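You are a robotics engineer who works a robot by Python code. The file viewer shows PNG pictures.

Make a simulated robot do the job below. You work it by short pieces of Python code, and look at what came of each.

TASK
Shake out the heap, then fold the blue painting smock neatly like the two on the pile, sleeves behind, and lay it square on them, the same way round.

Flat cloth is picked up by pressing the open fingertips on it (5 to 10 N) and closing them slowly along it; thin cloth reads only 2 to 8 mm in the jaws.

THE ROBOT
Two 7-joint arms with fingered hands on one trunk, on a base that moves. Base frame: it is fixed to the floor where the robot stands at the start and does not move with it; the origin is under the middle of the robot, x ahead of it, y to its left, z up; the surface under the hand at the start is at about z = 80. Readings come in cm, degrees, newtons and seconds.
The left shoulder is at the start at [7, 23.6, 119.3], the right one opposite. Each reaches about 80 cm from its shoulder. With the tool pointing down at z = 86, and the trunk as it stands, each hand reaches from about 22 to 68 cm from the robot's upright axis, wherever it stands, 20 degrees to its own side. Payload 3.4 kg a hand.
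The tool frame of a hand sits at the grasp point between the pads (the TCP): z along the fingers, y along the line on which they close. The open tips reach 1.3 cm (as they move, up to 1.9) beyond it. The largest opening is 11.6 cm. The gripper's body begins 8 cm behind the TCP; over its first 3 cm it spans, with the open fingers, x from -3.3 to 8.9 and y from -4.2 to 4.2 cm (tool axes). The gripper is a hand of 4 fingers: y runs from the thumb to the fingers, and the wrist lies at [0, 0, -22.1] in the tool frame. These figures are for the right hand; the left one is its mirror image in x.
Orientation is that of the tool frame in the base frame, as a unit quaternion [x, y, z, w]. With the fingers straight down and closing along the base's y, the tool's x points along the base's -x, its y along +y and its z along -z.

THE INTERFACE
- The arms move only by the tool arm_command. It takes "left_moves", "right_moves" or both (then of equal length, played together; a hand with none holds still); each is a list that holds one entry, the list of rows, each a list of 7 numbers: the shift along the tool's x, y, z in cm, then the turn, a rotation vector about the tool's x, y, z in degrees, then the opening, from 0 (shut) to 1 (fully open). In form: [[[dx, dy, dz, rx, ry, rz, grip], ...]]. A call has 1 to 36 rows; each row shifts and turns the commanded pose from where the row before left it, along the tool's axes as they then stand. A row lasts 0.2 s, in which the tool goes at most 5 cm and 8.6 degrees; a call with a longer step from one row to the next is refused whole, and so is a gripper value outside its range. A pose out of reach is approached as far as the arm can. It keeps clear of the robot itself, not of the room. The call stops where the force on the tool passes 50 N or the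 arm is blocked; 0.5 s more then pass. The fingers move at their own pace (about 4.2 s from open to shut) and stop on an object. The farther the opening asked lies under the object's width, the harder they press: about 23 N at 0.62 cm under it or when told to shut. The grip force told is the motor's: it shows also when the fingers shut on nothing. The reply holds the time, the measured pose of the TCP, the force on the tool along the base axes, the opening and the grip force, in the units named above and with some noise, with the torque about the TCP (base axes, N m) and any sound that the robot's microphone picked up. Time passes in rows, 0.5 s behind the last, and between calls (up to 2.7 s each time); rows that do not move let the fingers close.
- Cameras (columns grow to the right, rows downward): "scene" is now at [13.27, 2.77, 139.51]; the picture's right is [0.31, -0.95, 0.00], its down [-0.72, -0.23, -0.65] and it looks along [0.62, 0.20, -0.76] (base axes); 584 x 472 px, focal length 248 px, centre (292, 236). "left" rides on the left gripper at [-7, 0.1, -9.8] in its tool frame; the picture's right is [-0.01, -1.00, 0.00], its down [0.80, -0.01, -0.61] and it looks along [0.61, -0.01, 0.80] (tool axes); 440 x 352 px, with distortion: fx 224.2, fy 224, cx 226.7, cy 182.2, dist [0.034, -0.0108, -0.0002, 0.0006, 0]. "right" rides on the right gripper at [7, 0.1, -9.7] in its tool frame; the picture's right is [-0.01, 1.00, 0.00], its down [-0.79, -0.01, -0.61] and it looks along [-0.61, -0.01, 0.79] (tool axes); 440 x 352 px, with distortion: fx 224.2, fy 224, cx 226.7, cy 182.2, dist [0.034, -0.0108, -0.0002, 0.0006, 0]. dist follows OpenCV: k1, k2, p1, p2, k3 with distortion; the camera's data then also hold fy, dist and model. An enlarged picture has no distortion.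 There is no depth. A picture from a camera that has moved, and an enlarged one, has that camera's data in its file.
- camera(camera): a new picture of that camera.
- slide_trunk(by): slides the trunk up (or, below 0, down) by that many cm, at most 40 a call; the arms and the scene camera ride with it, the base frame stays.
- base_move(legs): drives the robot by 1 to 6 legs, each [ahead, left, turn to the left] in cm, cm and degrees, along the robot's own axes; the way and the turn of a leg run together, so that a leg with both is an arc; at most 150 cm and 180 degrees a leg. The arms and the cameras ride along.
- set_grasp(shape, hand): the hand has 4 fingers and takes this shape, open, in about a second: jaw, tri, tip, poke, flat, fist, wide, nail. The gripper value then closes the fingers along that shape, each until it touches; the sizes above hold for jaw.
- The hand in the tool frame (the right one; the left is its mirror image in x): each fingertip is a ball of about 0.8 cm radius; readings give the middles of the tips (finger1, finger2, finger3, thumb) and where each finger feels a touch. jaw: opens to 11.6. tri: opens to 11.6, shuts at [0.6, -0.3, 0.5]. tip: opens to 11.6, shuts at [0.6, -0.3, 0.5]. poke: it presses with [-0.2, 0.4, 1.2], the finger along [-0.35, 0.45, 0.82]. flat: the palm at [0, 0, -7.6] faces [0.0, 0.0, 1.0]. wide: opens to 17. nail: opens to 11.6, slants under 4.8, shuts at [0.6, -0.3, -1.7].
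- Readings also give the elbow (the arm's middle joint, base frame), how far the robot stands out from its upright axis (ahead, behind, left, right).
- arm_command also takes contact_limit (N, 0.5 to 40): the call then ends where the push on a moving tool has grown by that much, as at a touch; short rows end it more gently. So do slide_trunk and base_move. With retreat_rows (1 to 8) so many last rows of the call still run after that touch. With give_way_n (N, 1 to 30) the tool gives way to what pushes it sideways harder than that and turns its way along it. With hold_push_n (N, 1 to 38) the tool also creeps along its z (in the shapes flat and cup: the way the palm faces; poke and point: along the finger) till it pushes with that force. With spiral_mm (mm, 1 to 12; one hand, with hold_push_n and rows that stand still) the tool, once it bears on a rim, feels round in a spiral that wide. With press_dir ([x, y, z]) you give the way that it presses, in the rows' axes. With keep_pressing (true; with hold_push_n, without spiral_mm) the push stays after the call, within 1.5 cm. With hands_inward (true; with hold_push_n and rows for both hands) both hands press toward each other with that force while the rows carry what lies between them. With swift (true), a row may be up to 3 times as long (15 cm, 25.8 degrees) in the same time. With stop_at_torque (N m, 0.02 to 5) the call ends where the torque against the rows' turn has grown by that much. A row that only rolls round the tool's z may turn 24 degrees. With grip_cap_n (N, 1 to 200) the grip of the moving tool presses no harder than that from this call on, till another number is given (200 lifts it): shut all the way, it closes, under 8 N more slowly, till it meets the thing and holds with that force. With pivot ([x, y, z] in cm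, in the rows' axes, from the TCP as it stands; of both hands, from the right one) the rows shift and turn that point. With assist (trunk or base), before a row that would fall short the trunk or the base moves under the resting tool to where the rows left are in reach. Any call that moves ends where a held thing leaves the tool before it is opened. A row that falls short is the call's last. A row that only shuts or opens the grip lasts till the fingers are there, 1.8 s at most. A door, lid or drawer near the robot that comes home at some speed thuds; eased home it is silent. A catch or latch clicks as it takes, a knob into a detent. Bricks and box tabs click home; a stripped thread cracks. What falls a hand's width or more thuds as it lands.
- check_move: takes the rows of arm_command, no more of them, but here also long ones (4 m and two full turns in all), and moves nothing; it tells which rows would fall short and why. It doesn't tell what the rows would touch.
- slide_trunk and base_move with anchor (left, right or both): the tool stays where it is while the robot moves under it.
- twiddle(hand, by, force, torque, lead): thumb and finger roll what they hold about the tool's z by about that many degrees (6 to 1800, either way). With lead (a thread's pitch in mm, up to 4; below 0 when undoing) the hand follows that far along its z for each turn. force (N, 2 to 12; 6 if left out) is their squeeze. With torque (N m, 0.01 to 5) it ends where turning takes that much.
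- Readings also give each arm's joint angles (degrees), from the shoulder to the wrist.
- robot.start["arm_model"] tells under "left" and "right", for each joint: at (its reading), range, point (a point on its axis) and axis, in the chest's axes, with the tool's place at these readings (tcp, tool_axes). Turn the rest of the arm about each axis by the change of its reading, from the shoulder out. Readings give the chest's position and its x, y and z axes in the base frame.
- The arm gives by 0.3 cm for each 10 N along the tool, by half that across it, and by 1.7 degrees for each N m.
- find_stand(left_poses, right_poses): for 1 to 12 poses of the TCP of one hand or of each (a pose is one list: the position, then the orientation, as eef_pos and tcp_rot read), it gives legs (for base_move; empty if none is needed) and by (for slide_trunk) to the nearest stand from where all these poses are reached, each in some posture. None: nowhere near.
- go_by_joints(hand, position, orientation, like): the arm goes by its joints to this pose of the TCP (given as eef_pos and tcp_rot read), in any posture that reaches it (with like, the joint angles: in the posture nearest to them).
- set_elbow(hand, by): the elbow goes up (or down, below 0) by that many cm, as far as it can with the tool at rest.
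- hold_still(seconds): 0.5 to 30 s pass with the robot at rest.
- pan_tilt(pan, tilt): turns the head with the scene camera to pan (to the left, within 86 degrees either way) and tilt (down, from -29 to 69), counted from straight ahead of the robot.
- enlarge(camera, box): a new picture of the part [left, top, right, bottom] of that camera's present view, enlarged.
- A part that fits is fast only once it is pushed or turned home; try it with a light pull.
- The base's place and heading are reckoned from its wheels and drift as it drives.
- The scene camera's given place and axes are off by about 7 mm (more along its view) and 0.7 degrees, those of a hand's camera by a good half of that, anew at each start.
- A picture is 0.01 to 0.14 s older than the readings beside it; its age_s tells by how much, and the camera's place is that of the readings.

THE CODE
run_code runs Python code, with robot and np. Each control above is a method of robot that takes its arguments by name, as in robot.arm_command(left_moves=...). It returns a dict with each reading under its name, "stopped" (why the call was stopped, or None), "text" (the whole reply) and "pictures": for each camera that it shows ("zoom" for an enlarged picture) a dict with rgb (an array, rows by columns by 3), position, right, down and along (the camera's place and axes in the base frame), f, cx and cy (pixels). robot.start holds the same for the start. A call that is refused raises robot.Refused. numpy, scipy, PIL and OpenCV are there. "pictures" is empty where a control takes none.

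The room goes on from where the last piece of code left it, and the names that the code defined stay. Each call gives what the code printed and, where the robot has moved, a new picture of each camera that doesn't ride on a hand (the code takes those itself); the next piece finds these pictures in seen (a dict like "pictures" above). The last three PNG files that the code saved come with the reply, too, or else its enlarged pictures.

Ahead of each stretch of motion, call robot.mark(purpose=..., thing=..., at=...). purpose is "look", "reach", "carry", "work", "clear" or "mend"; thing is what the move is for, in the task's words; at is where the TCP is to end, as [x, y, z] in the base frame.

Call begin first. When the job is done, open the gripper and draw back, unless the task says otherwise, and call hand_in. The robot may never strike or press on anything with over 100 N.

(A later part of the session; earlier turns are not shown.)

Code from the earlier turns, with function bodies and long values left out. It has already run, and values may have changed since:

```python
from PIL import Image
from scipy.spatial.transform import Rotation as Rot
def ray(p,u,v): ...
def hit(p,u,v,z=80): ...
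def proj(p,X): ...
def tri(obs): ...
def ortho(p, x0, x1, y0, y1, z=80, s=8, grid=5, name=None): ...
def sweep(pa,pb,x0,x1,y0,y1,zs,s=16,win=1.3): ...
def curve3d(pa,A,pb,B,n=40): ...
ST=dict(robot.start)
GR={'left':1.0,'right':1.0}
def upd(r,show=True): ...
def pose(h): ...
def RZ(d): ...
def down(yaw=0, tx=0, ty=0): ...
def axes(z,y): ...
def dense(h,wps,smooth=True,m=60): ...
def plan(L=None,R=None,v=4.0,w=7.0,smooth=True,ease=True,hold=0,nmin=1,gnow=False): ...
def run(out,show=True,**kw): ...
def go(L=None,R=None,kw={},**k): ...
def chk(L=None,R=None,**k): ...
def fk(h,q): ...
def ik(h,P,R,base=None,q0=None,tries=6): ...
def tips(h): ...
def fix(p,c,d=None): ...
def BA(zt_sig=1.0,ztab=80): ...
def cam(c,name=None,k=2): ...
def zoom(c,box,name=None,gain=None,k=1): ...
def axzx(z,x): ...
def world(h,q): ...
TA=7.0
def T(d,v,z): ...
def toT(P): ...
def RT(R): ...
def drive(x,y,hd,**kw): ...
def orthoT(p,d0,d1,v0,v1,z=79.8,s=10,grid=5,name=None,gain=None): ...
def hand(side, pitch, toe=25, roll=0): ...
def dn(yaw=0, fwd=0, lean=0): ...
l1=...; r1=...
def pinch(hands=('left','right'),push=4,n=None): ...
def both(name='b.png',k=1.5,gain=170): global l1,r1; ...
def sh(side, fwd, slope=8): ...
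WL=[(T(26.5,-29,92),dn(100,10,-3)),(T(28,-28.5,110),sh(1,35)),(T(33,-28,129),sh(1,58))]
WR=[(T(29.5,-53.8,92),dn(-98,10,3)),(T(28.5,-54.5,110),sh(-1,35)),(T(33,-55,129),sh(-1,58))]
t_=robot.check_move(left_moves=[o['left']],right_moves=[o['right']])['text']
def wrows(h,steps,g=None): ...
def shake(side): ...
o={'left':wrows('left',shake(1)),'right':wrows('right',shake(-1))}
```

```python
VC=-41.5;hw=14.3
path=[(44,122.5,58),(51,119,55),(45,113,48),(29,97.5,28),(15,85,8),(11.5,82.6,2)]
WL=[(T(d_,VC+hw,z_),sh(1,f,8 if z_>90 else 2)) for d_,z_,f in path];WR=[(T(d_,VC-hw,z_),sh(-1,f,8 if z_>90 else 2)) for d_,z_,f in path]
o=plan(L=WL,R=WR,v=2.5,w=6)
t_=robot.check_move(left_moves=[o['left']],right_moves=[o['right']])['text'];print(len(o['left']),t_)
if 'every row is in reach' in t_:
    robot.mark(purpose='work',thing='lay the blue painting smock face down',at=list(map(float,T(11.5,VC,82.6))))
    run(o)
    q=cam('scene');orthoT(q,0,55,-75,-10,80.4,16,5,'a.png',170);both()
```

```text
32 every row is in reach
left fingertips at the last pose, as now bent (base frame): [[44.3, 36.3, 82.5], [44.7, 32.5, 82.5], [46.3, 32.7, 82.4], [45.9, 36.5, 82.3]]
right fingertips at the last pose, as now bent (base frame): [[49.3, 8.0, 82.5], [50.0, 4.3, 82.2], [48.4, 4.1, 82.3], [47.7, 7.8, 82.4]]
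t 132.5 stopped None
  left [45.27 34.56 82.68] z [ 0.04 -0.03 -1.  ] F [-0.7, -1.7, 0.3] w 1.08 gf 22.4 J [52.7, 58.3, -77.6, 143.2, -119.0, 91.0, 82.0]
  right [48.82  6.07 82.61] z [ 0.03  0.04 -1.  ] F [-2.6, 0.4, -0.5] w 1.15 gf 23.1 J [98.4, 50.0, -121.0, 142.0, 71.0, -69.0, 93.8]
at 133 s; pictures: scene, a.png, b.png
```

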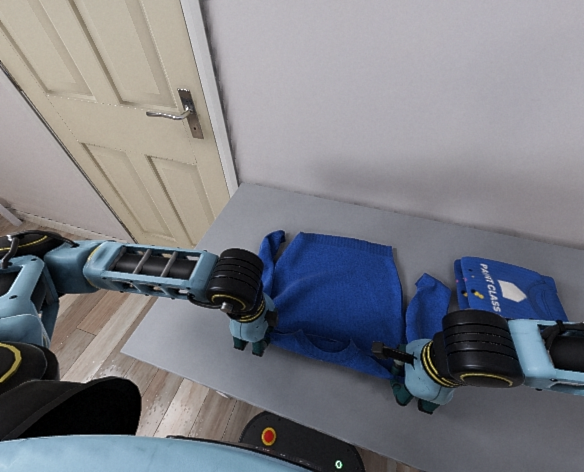

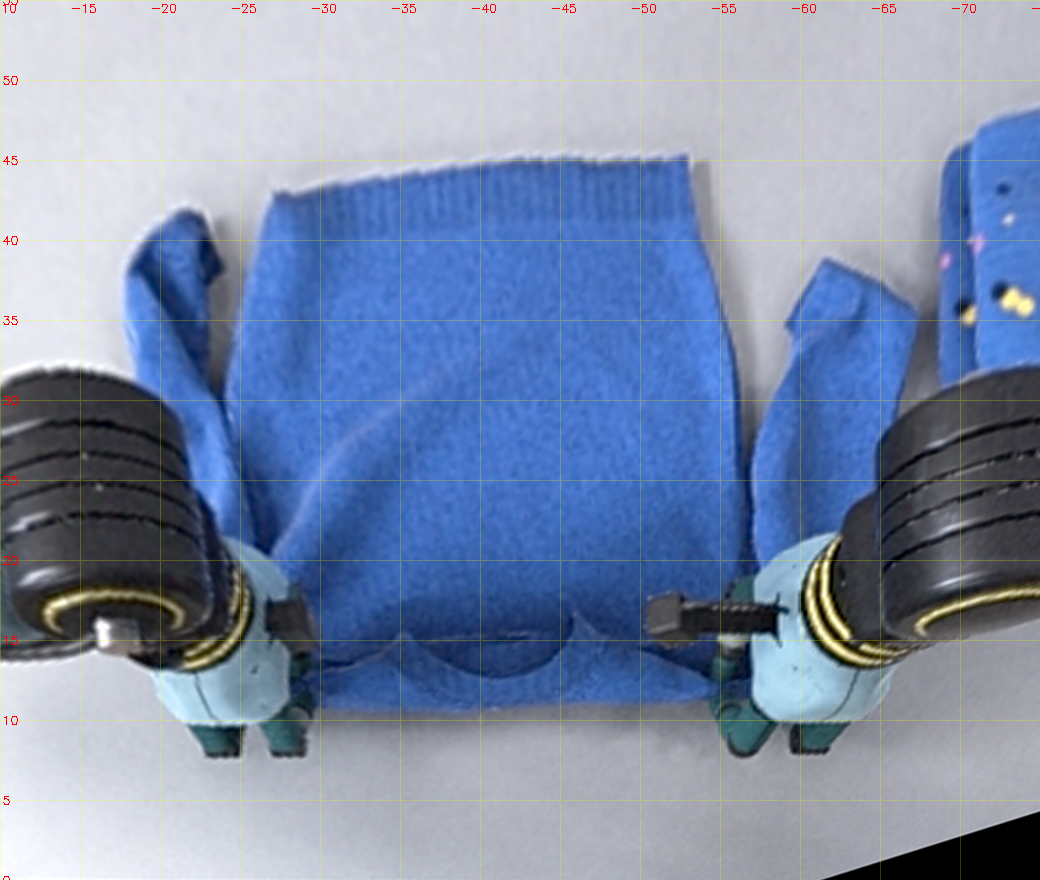

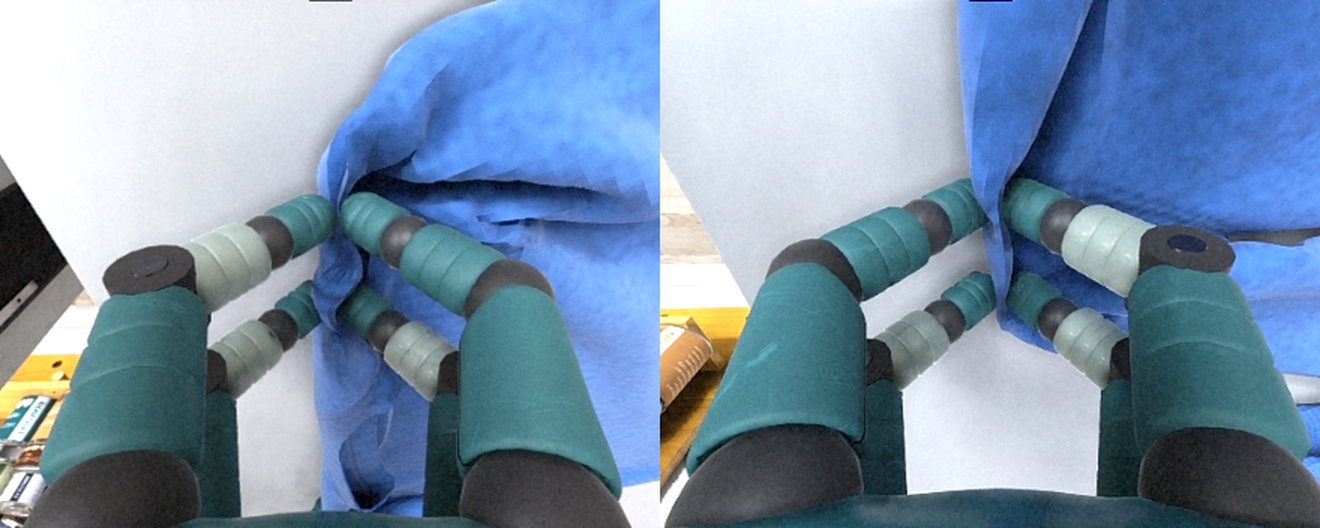

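```python
s1=zoom('scene',[250,290,430,400],'a.png',170,2)
b0=ST['robot x, y, heading']
for zs_ in (114,120,124,128):
    for f in (30,45):
        print(zs_,f,ik('left',T(11,VC+hw,83),sh(1,f,0),(*b0,zs_),tries=1)[:3],ik('right',T(11,VC-hw,83),sh(-1,f,0),(*b0,zs_),tries=1)[:3])
```

```text
114 30 (np.float64(5.08), array([ 102.,   23., -138.,  144., -142.,   78.,  135.]), 0.0) (np.float64(4.23), array([  59.,   42., -103.,  144.,   22., -100.,  103.]), 0.0)
114 45 (np.float64(4.45), array([  89.,    9., -147.,  144., -161.,  104.,  153.]), 0.0) (np.float64(3.71), array([  42.,   43., -109.,  144.,  -18., -106.,  100.]), 0.0)
120 30 (np.float64(1.03), array([  86.,   36., -141.,  144., -164.,   83.,  128.]), 0.0) (np.float64(0.38), array([ 39.,  52., -98., 144.,   3., -91.,  95.]), 0.0)
120 45 (np.float64(2.55), array([  86.,   13., -147.,  143., -164.,  101.,  150.]), 0.0) (np.float64(0.0), array([ 25.,  53., -99., 142., -27., -91.,  95.]), 2.0)
124 30 (np.float64(0.76), array([  87.,   27., -147.,  139., -164.,   79.,  138.]), 0.0) (np.float64(0.0), array([  46.,   50., -110.,  138.,    1.,  -86.,  102.]), 6.0)
124 45 (np.float64(3.74), array([  80.,   11., -147.,  134., -164.,   99.,  149.]), 0.0) (np.float64(0.0), array([  31.,   50., -107.,  134.,  -27.,  -89.,  103.]), 10.0)
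128 30 (np.float64(1.68), array([  81.,   23., -147.,  131., -164.,   77.,  139.]), 0.0) (np.float64(0.01), array([  49.,   46., -116.,  130.,   -1.,  -81.,  108.]), 14.0)
128 45 (np.float64(4.84), array([  75.,   10., -147.,  126., -164.,   96.,  149.]), 0.0) (np.float64(0.0), array([  30.,   47., -109.,  126.,  -29.,  -85.,  107.]), 18.0)
at 133 s; pictures: a.png
```

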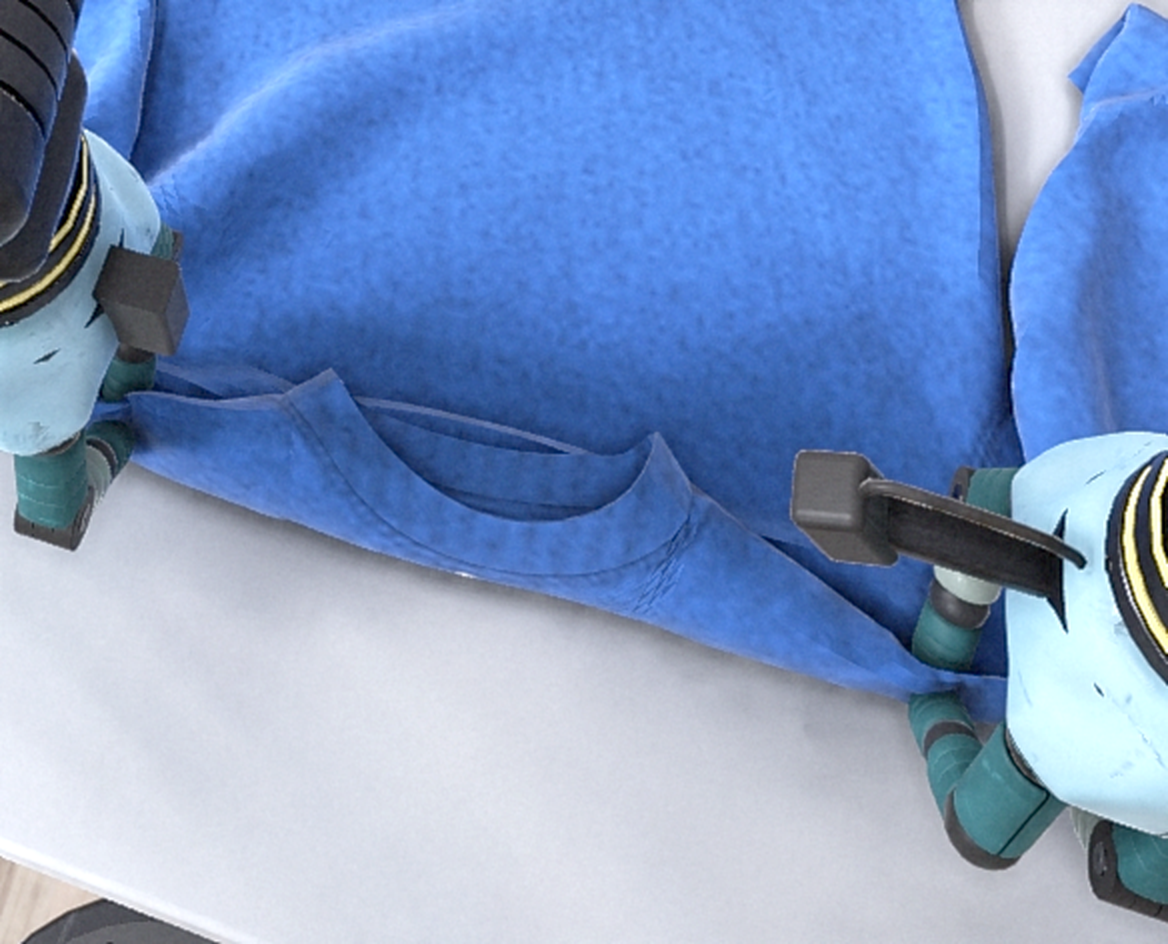

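```python
for db,zs_ in ((-25,114),(-27,114),(-25,118)):
    bs=(*T(db,-42,0)[:2],7,zs_)
    for f in (30,45):
        print(db,zs_,f,ik('left',T(11,VC+hw,83),sh(1,f,0),bs,tries=1)[:3],ik('right',T(11,VC-hw,83),sh(-1,f,0),bs,tries=1)[:3])
    print('   hem',ik('left',T(41,-29,81.5),dn(0,12),bs,tries=1)[:3],ik('right',T(42,-51,81.5),dn(0,12),bs,tries=1)[:3])
```

```text
-25 114 30 (np.float64(0.05), array([  71.,   56., -104.,  144., -150.,   83.,   95.]), 0.0) (np.float64(0.0), array([ 56.,  54., -89., 143.,  27., -90.,  89.]), 1.0)
-25 114 45 (np.float64(1.1), array([ 102.,   29., -145.,  144., -164.,   84.,  136.]), 0.0) (np.float64(0.6), array([ 39.,  53., -88., 144.,  -4., -92.,  89.]), 0.0)
   hem (np.float64(0.0), array([ 79.,   8., -92.,  35., -99.,  69., -61.]), 31.0) (np.float64(0.55), array([ 79.,  -8., -95.,  12.,  87., -67., -68.]), 10.0)
-27 114 30 (np.float64(0.0), array([  71.,   56., -101.,  141., -148.,   82.,   92.]), 3.0) (np.float64(0.0), array([ 58.,  53., -88., 140.,  29., -88.,  87.]), 4.0)
-27 114 45 (np.float64(0.01), array([ 104.,   34., -144.,  144., -164.,   80.,  132.]), 0.0) (np.float64(0.0), array([ 22.,  51., -69., 143.,  -5., -89.,  77.]), 1.0)
   hem (np.float64(0.56), array([  77.,   -4.,  -76.,   12., -111.,   69.,  -73.]), 10.0) (np.float64(2.12), array([  80.,   -8., -100.,   11.,   91.,  -65.,  -69.]), 9.0)
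-25 118 30 (np.float64(0.0), array([  62.,   55., -103.,  139., -158.,   81.,   94.]), 5.0) (np.float64(0.0), array([ 40.,  52., -81., 138.,  17., -87.,  84.]), 6.0)
-25 118 45 (np.float64(1.24), array([  99.,   23., -147.,  140., -164.,   84.,  141.]), 0.0) (np.float64(0.01), array([ 37.,  53., -92., 139.,  -9., -86.,  92.]), 5.0)
   hem (np.float64(0.0), array([  75.,    2.,  -91.,   24., -100.,   65.,  -66.]), 22.0) (np.float64(1.28), array([  76.,   -8., -102.,   11.,   92.,  -62.,  -68.]), 9.0)
at 133 s; pictures: none, as the robot has not moved
```

```python
robot.mark(purpose='work',thing='lay the collar of the blue painting smock flat',at=list(map(float,T(10.5,VC,83))))
drive(*T(-27,-42,0)[:2],7,anchor='both')
print(toT(pose('left')[0]),toT(pose('right')[0]))
for f in (48,42,36,30):
    WL=[(T(11,VC+hw-.3,82.9),sh(1,f,5))];WR=[(T(11,VC-hw+.3,82.9),sh(-1,f,5))]
    o=plan(L=WL,R=WR,v=2.5,w=6)
    t_=robot.check_move(left_moves=[o['left']],right_moves=[o['right']])['text'];print(f,len(o['left']),t_)
    if 'every row is in reach' in t_:
        run(o);break
s1=zoom('scene',[250,240,430,380],'a.png',170,2);both()
```

```text
t 135.3 stopped None
  left [45.3  34.61 82.61] z [ 0.04 -0.03 -1.  ] F [-1.8, -1.3, 0.1] w 1.08 gf 23.0 J [58.6, 50.5, -75.3, 122.8, -113.0, 89.5, 69.5]
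  right [48.96  6.16 82.59] z [ 0.03  0.04 -1.  ] F [-3.3, 0.4, -0.5] w 1.15 gf 22.6 J [98.0, 45.7, -117.2, 122.3, 81.2, -66.6, 76.8]
[9.62, 15.21, 7.2]
[ 11.47 -27.19  82.61] [ 11.64 -55.87  82.59]
48 10 left hand would fall short: row 8 (row 8: joint 4, 5 at its end (1 is at the shoulder); short by 0.1 cm and 5.0 degrees; the last pose is in reach with the trunk moved by 5.0 cm; with assist the robot looks for a place from which the rows are in reach)
left fingertips at the last pose, as now bent (base frame): [[44.3, 36.1, 82.1], [44.5, 32.3, 82.2], [45.6, 32.4, 83.4], [45.4, 36.2, 83.3]]
right fingertips at the last pose, as now bent (base frame): [[48.4, 8.4, 83.3], [49.3, 4.7, 83.2], [48.2, 4.6, 82.1], [47.4, 8.3, 82.2]]
42 9 every row is in reach
left fingertips at the last pose, as now bent (base frame): [[44.3, 36.0, 82.1], [44.4, 32.2, 82.3], [45.6, 32.4, 83.3], [45.5, 36.2, 83.2]]
right fingertips at the last pose, as now bent (base frame): [[48.5, 8.4, 83.3], [49.4, 4.7, 83.1], [48.1, 4.6, 82.1], [47.4, 8.3, 82.3]]
t 138.3 stopped None
  left [45.12 34.22 82.7 ] z [ 0.65 -0.01 -0.76] F [-2.3, -0.4, 0.3] w 1.04 gf 23.0 J [104.2, 42.1, -142.7, 144.2, -164.0, 70.8, 124.3]
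  right [48.36  6.59 82.76] z [ 0.65  0.16 -0.74] F [-3.0, 0.6, -1.2] w 1.15 gf 23.2 J [85.9, 50.0, -127.4, 144.1, 10.5, -78.4, 112.4]
at 139 s; pictures: scene, a.png, b.png
```

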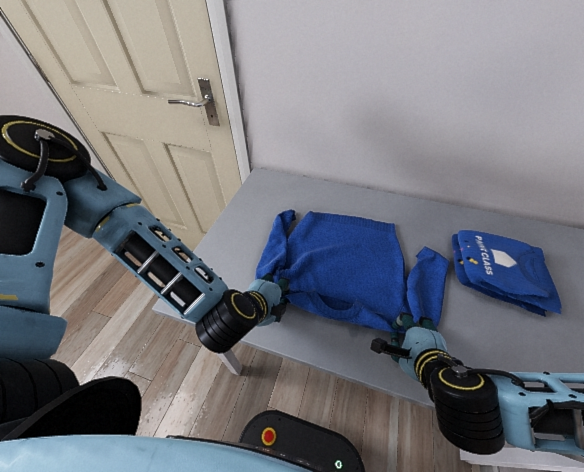

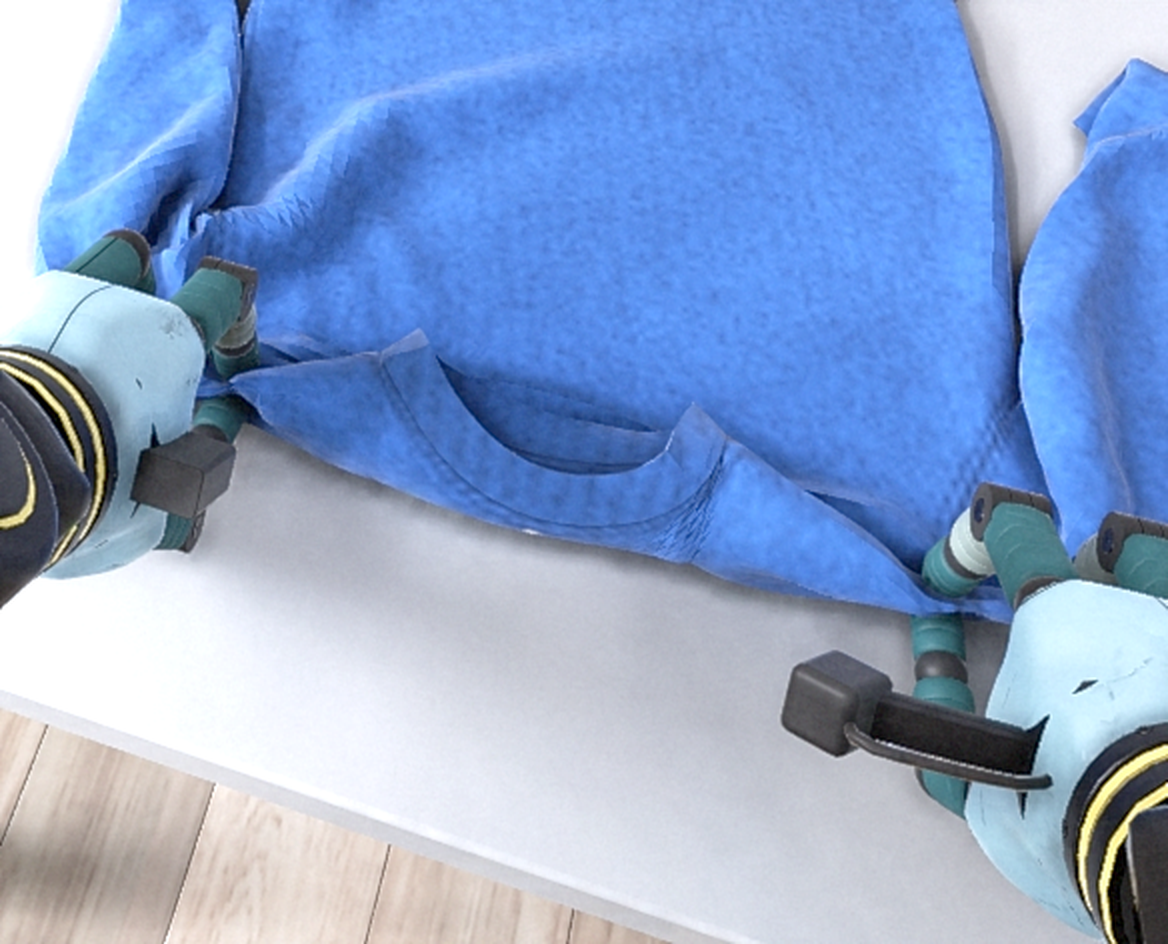

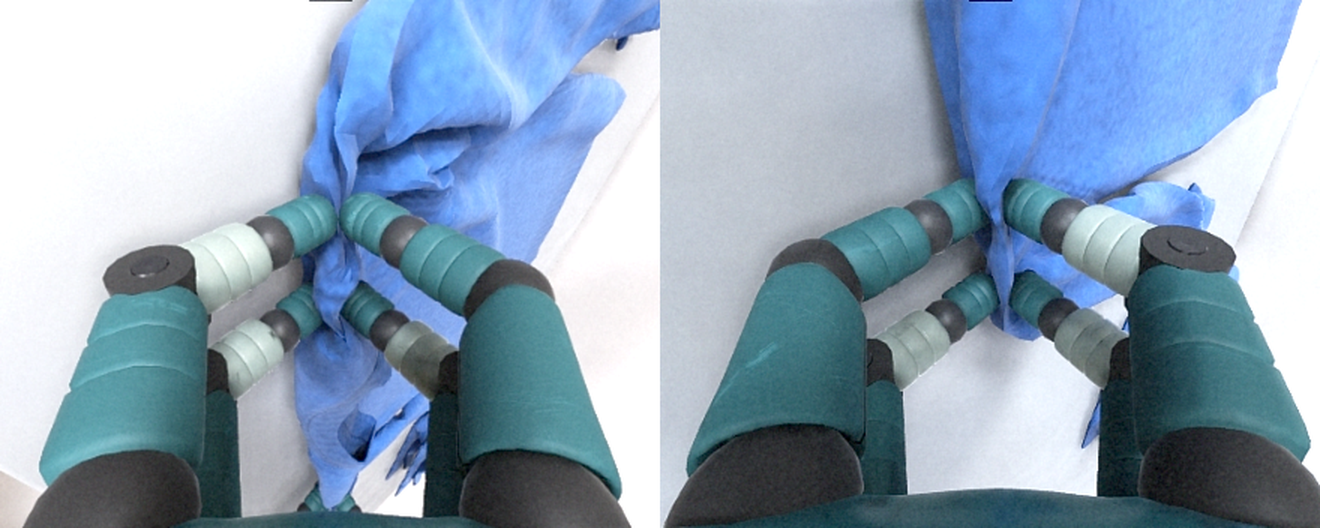

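```python
robot.mark(purpose='clear',thing='shoulders of the blue painting smock',at=list(map(float,T(11,VC,84))))
o=plan(L=[(T(11,VC+hw-.3,83.6),sh(1,25,3),.42)],R=[(T(11,VC-hw+.3,83.6),sh(-1,25,3),.42)],nmin=9,ease=False,gnow=True)
run(o)
s1=zoom('scene',[240,200,460,370],'a.png',170,2);both()
```

```text
t 141.9 stopped None
  left [44.75 34.18 83.67] z [ 0.43  0.01 -0.9 ] F [-2.2, -0.7, 0.0] w 4.93 gf 0.0 J [100.7, 50.6, -125.8, 141.1, -135.3, 68.1, 101.7]
  right [48.23  6.32 83.79] z [ 0.41  0.11 -0.9 ] F [-3.0, 0.5, -1.2] w 4.9 gf 0.0 J [94.3, 51.7, -119.1, 140.7, 44.5, -71.1, 99.2]
at 142 s; pictures: scene, a.png, b.png
```

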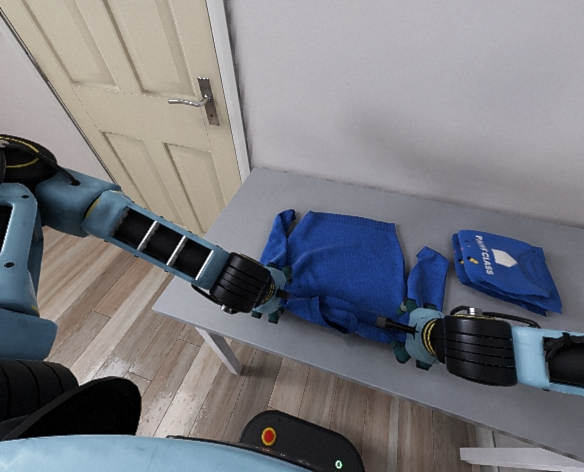

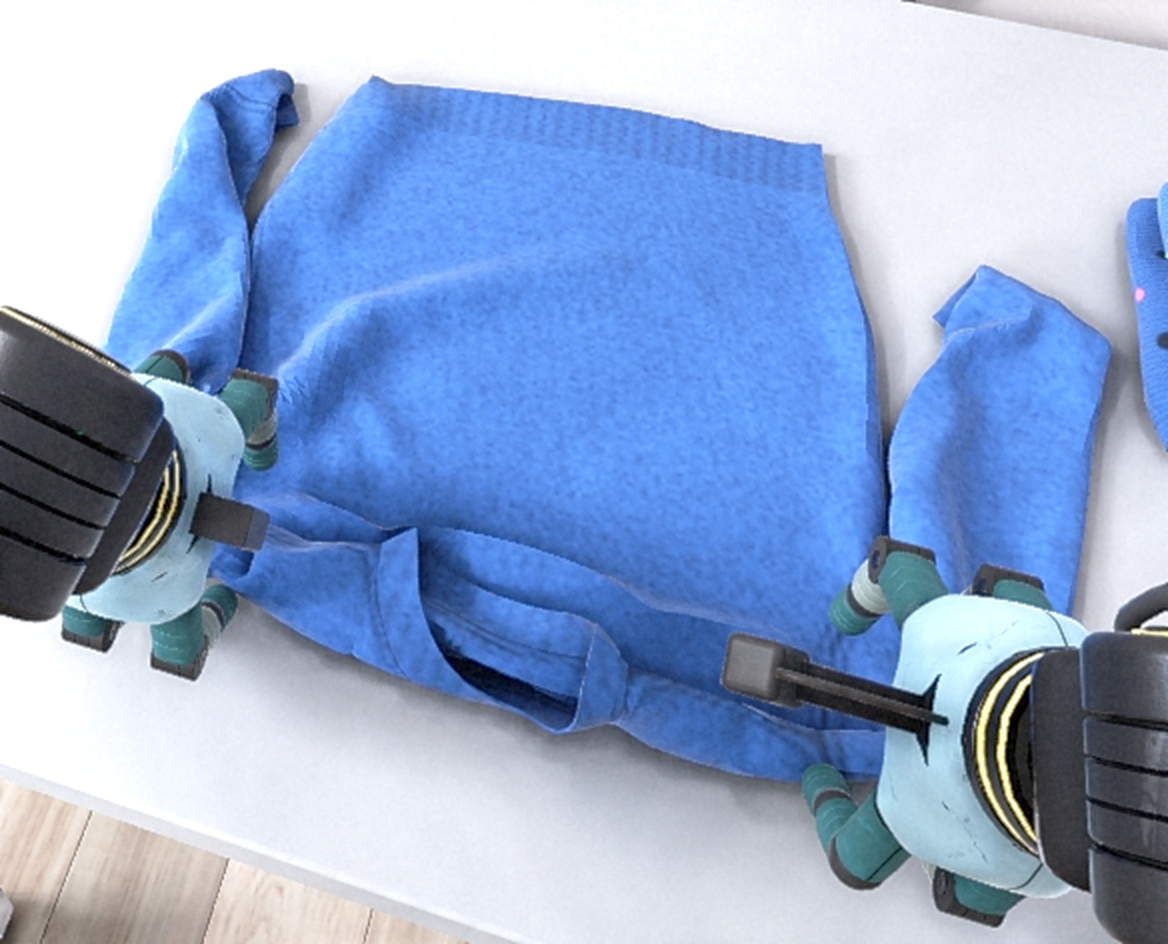

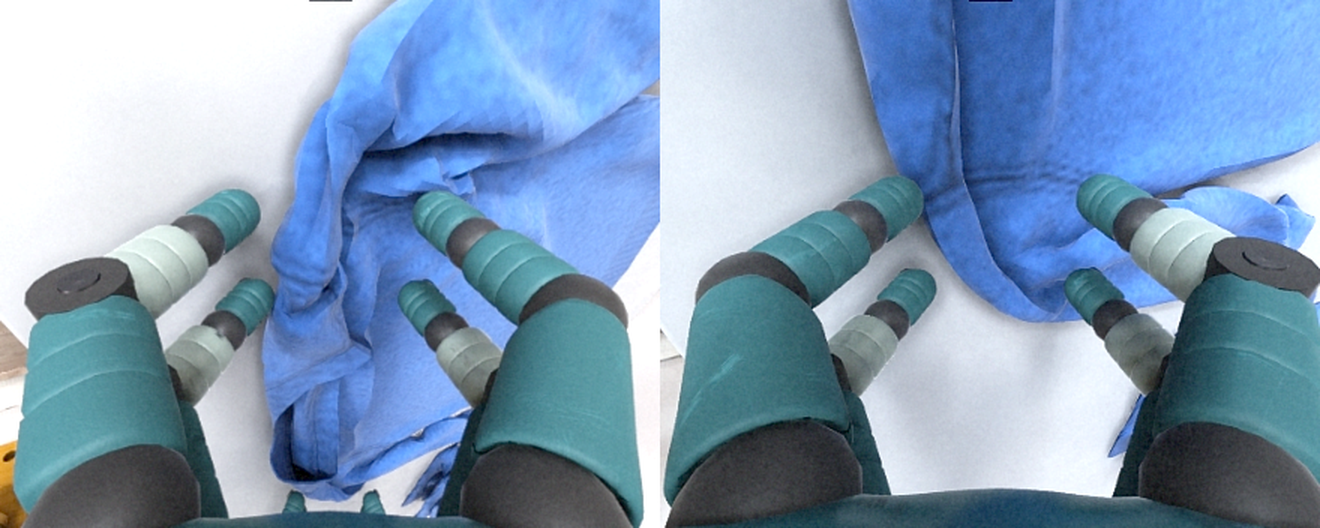

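```python
s1=zoom('scene',[270,275,410,365],'a.png',170,2)
l2=zoom('left',[130,180,330,340],'b.png',170,2)
r2=zoom('right',[110,0,330,230],'c.png',170,2)
```

```text
at 142 s; pictures: a.png, b.png, c.png
```

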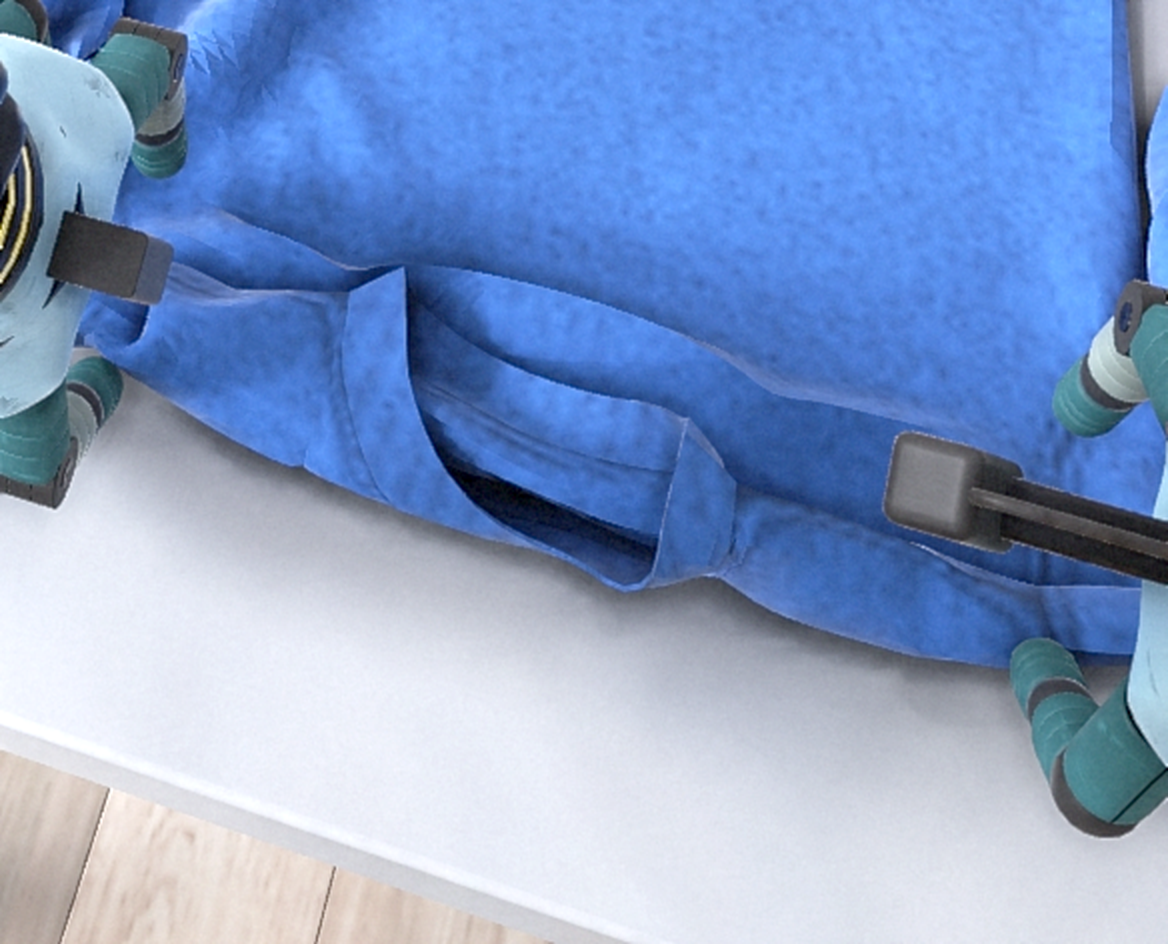

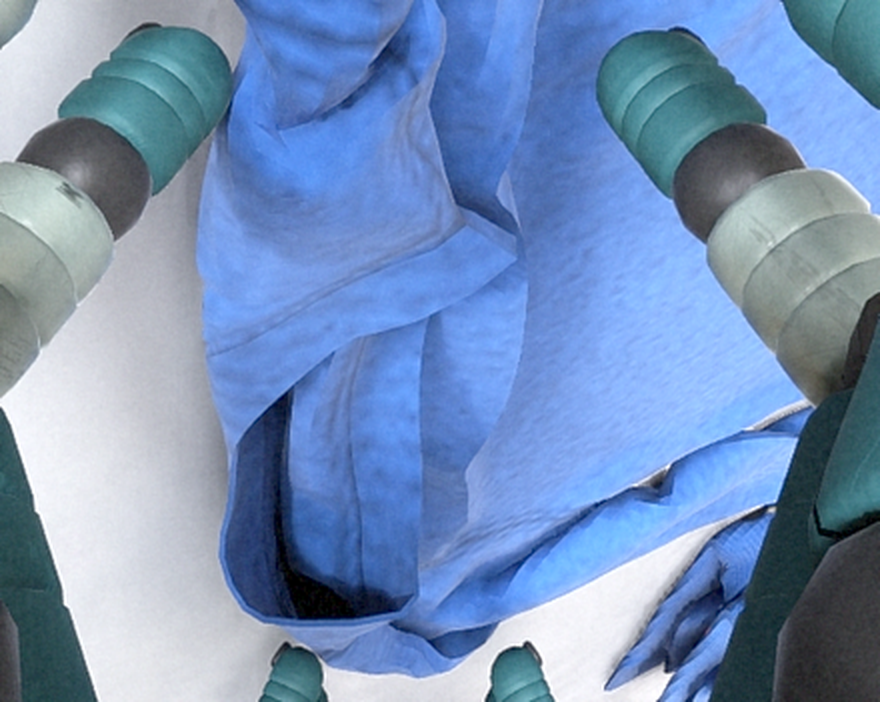

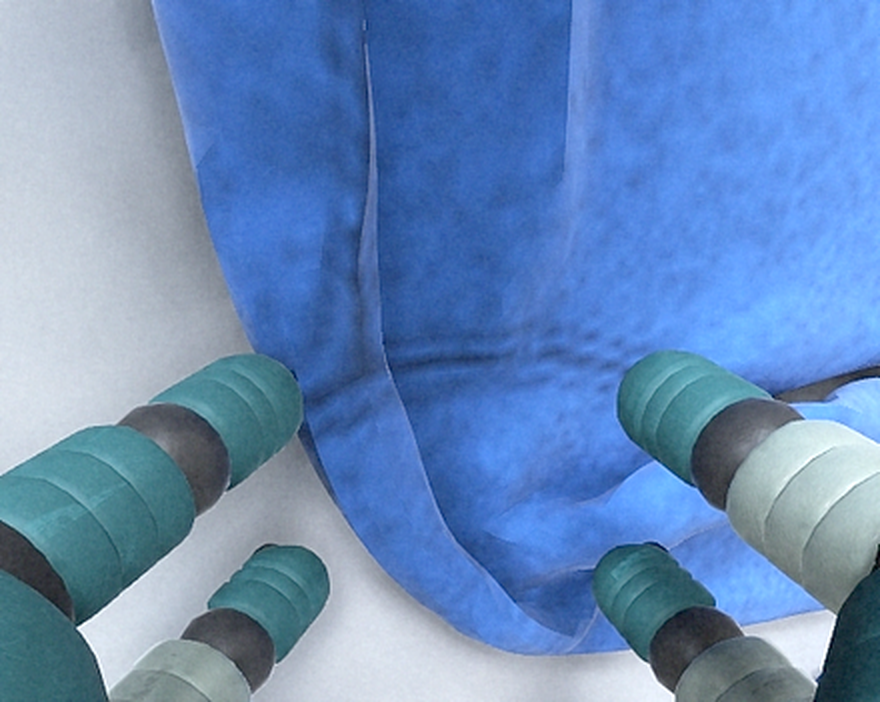

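```python
def sweep_path(side):
    v=-41+side*8.3;R=sh(side,-12,4)
    # TCP height that puts the far tips' middles at zt
    def P(dfar,zt): 
        t=np.array([toT(R.apply([x,y,.5])+T(0,0,0)) for x in(1.9,-1.9) for y in(4.3,-4.3)]);far=t[t[:,0]>0]
        return T(dfar-far[:,0].mean(),v,zt-far[:,2].mean())
    return [(T(12,-41+side*12,87),sh(side,8,4),.6),(P(17.5,85),R,.6),(P(16.5,81.8),R),(P(10,81.7),R),(P(3.5,81.5),R),(P(2.5,86),R)]
WL,WR=sweep_path(1),sweep_path(-1)
o=plan(L=WL,R=WR,v=1.6,w=6)
t_=robot.check_move(left_moves=[o['left']],right_moves=[o['right']])['text'];print(len(o['left']),t_)
if 'every row is in reach' in t_:
    robot.mark(purpose='mend',thing='rolled collar of the blue painting smock',at=list(map(float,WR[-2][0])))
    run(o)
    s1=zoom('scene',[240,200,460,370],'a.png',170,2);both()
```

```text
22 every row is in reach
left fingertips at the last pose, as now bent (base frame): [[29.4, 29.1, 87.5], [30.0, 25.4, 87.8], [36.3, 26.1, 86.3], [35.8, 29.9, 86.1]]
right fingertips at the last pose, as now bent (base frame): [[37.7, 13.3, 86.3], [38.1, 9.5, 86.1], [31.8, 8.7, 87.4], [31.4, 12.5, 87.7]]
t 146.7 stopped None
  left [32.95 27.63 87.36] z [-0.2  -0.09 -0.98] F [-0.8, -1.0, 0.0] w 6.88 gf 0.1 J [102.6, 41.9, -113.4, 137.5, -82.2, 68.7, 90.5]
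  right [34.93 10.99 87.36] z [-0.22  0.05 -0.97] F [-2.8, -0.2, -0.2] w 6.91 gf 0.0 J [95.5, 39.1, -106.7, 135.6, 95.5, -72.5, 93.8]
at 147 s; pictures: scene, a.png, b.png
```

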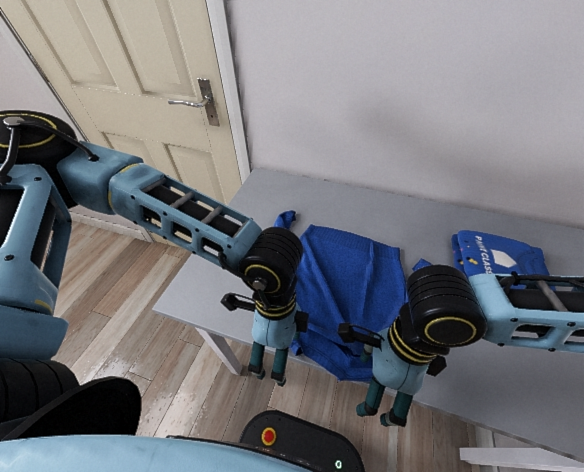

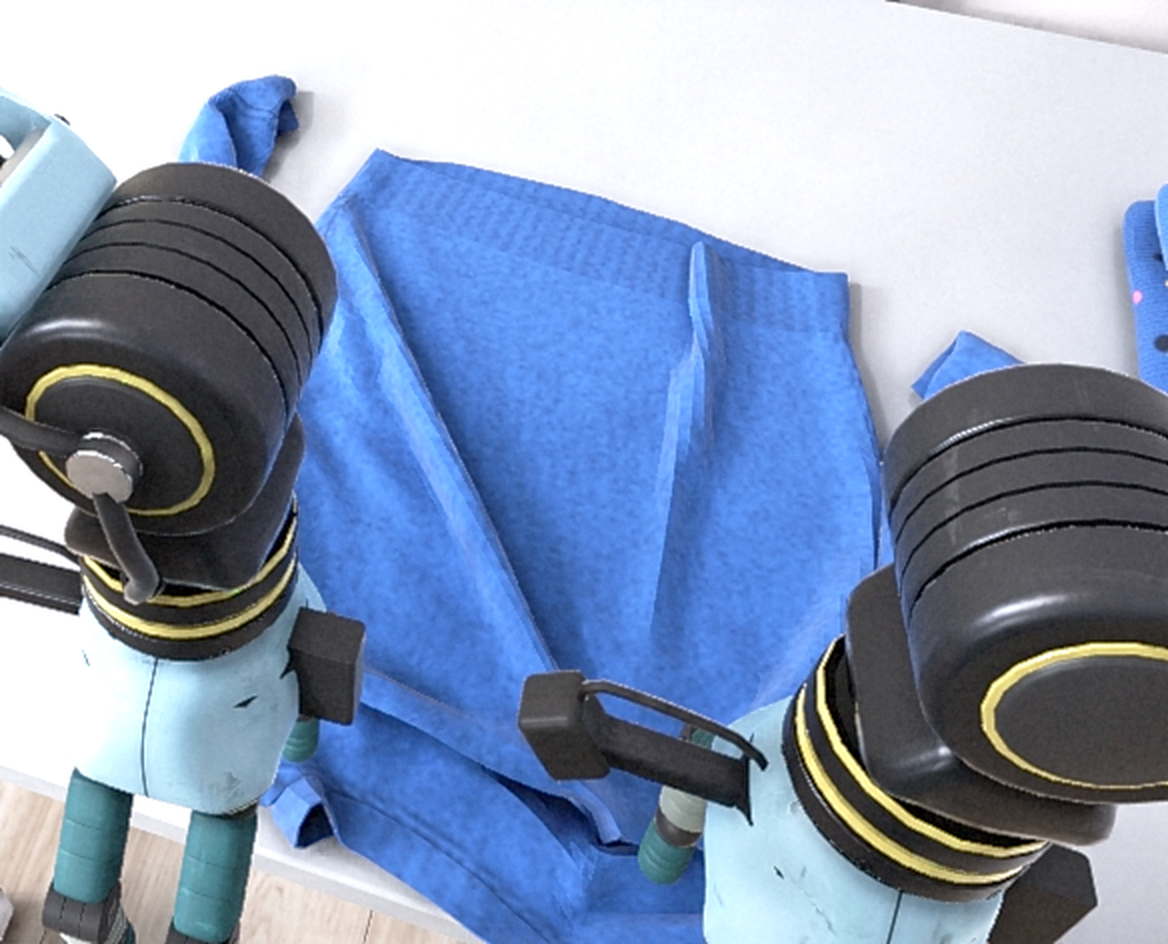

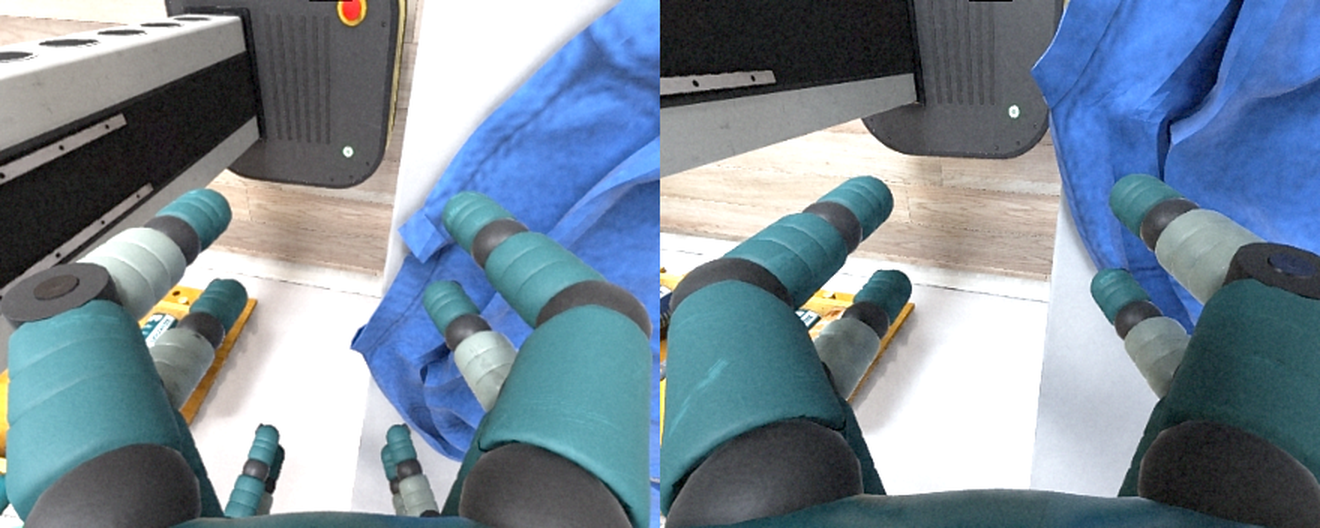

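```python
WL=[(T(6,-22,94),dn(70,0,-5),.5),(T(12,-14,96),dn(45,0,-8),.5)];WR=[(T(6,-60,94),dn(-70,0,5),.5),(T(12,-69,96),dn(-45,0,8),.5)]
o=plan(L=WL,R=WR,v=3.5,w=7)
t_=robot.check_move(left_moves=[o['left']],right_moves=[o['right']])['text'];print(len(o['left']),t_)
if 'every row is in reach' in t_:
    robot.mark(purpose='clear',thing='collar of the blue painting smock',at=list(map(float,WR[-1][0])))
    run(o)
    s1=zoom('scene',[235,200,465,390],'a.png',170,2);orthoT(s1,-4,46,-70,-12,80.4,18,2,'b.png',170);
```

```text
10 every row is in reach
left fingertips at the last pose, as now bent (base frame): [[42.2, 51.7, 94.9], [39.7, 48.9, 95.4], [46.4, 43.7, 96.1], [48.8, 46.6, 95.7]]
right fingertips at the last pose, as now bent (base frame): [[52.0, -2.2, 96.2], [55.0, -4.5, 95.8], [49.8, -11.2, 94.9], [46.8, -8.9, 95.3]]
t 149.2 stopped None
  left [44.29 47.74 96.01] z [ 0.01 -0.14 -0.99] F [-0.8, -0.5, 0.1] w 5.8 gf 0.1 J [112.6, 78.8, -107.5, 122.9, -77.7, 85.9, -1.7]
  right [50.93 -6.82 96.01] z [-0.01  0.14 -0.99] F [-1.9, 0.0, -0.2] w 5.8 gf 0.1 J [103.4, 78.5, -97.5, 124.1, 100.8, -87.1, 0.7]
at 149 s; pictures: scene, a.png, b.png
```

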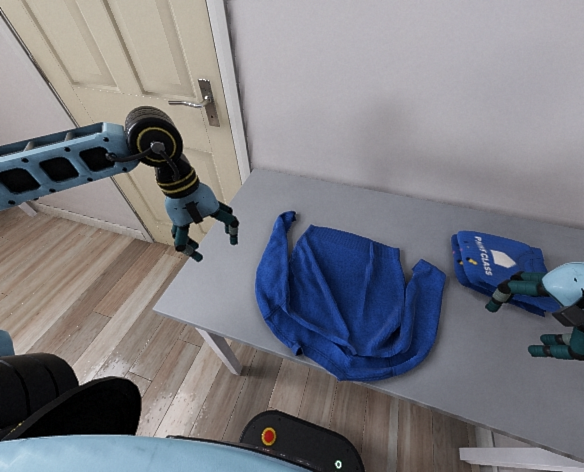

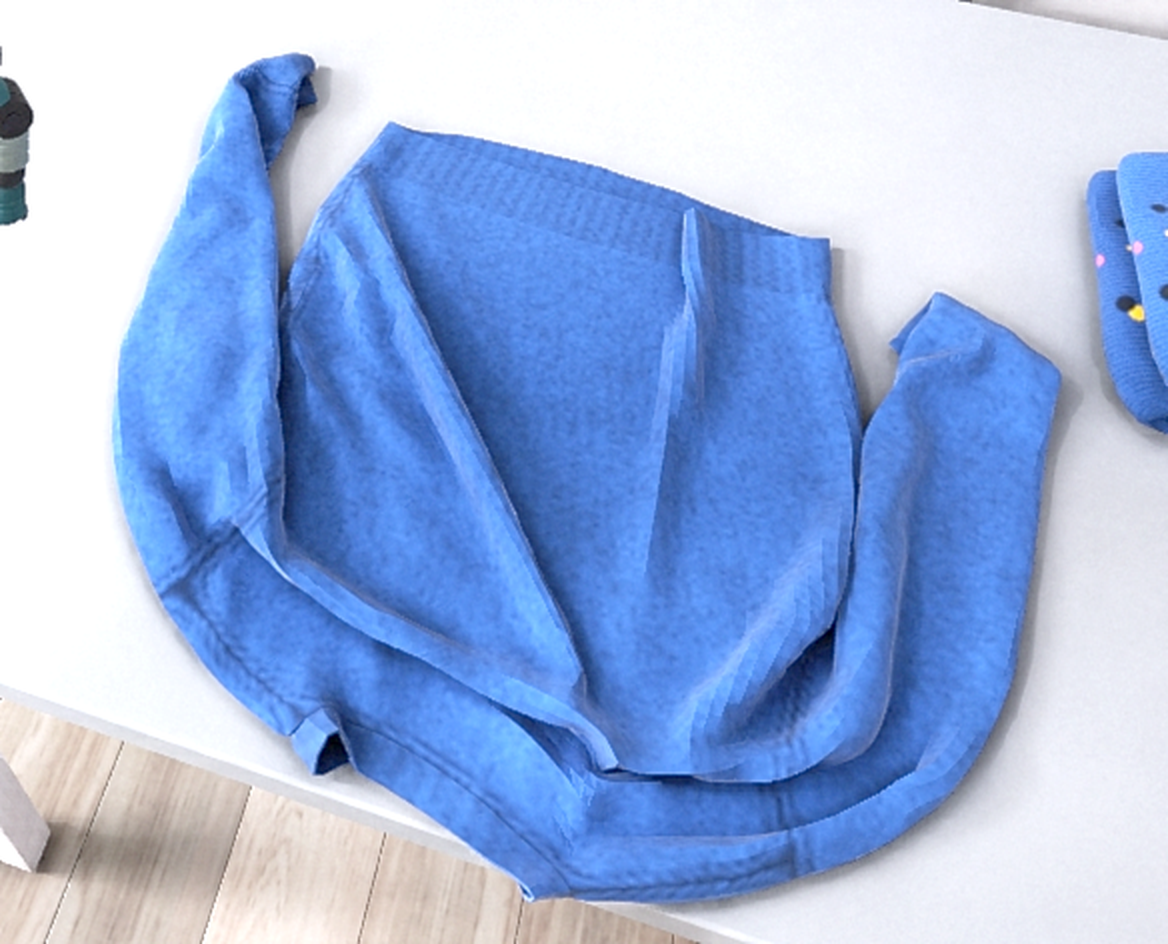

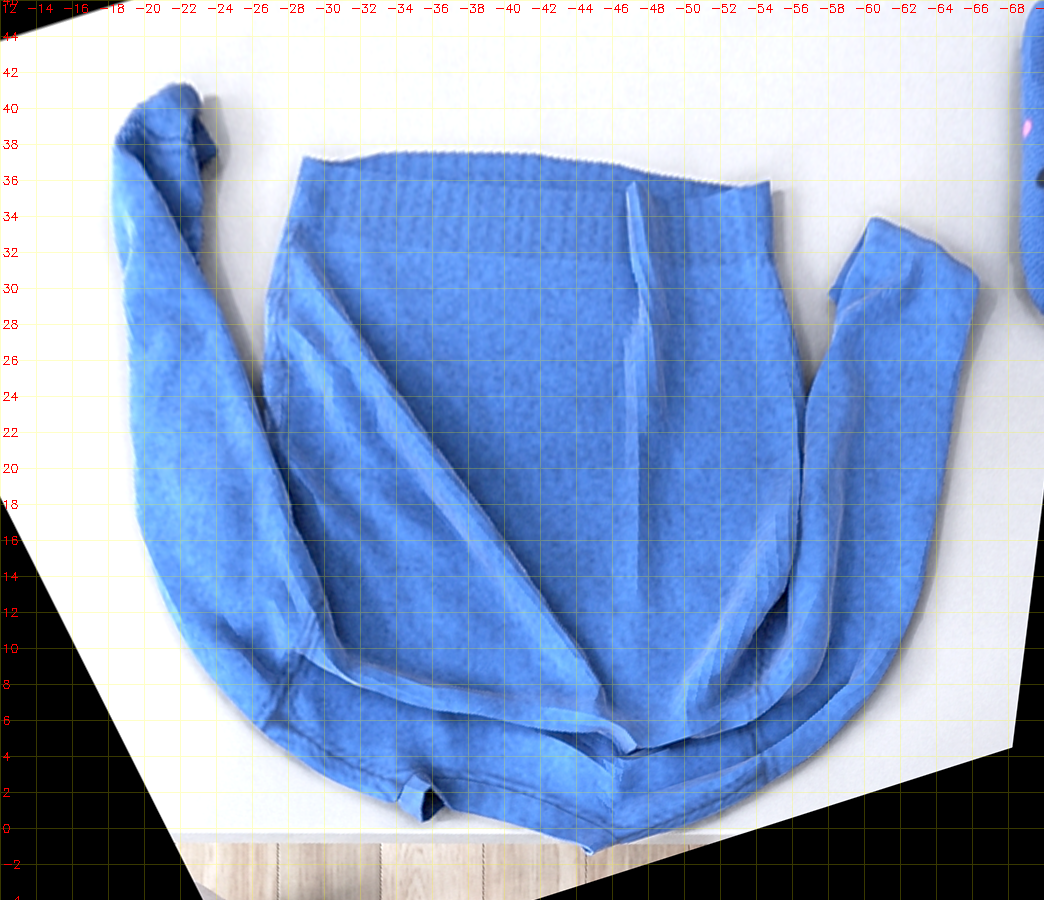

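```python
WL=[(T(7,-25.5,88),dn(56,0,0),.24),(T(6.3,-27.2,85.5),dn(58),.24)];WR=[(T(3.5,-56,88),dn(-62,0,0),.24),(T(2.7,-54,85.5),dn(-65),.24)]
o=plan(L=WL,R=WR,v=3,w=7,gnow=True)
t_=robot.check_move(left_moves=[o['left']],right_moves=[o['right']])['text'];print(len(o['left']),t_)
if 'every row is in reach' in t_:
    robot.mark(purpose='mend',thing='shoulders of the blue painting smock',at=list(map(float,T(2.7,-54,81.5))))
    run(o);both()
    Image.fromarray(np.hstack([orthoT(l1,-2,16,-38,-20,80.5,32,2,gain=170),orthoT(r1,-4,14,-63,-45,80.5,32,2,gain=170)])).save('c.png')
```

```text
10 every row is in reach
left fingertips at the last pose, as now bent (base frame): [[37.6, 37.3, 84.9], [36.0, 33.9, 85.0], [42.7, 30.8, 84.9], [44.3, 34.2, 84.9]]
right fingertips at the last pose, as now bent (base frame): [[41.9, 10.5, 85.0], [44.0, 7.3, 85.0], [37.7, 3.3, 85.0], [35.7, 6.6, 85.0]]
t 151.8 stopped None
  left [40.16 34.04 85.41] z [-0.    0.01 -1.  ] F [-1.0, -0.5, 0.3] w 2.84 gf 0.0 J [103.3, 49.5, -117.8, 133.6, -96.2, 71.7, 50.9]
  right [39.83  6.97 85.54] z [-0.   -0.01 -1.  ] F [-2.1, -0.2, 0.1] w 2.66 gf 0.1 J [94.9, 46.0, -109.9, 138.6, 79.8, -77.0, 68.0]
at 152 s; pictures: scene, b.png, c.png
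```

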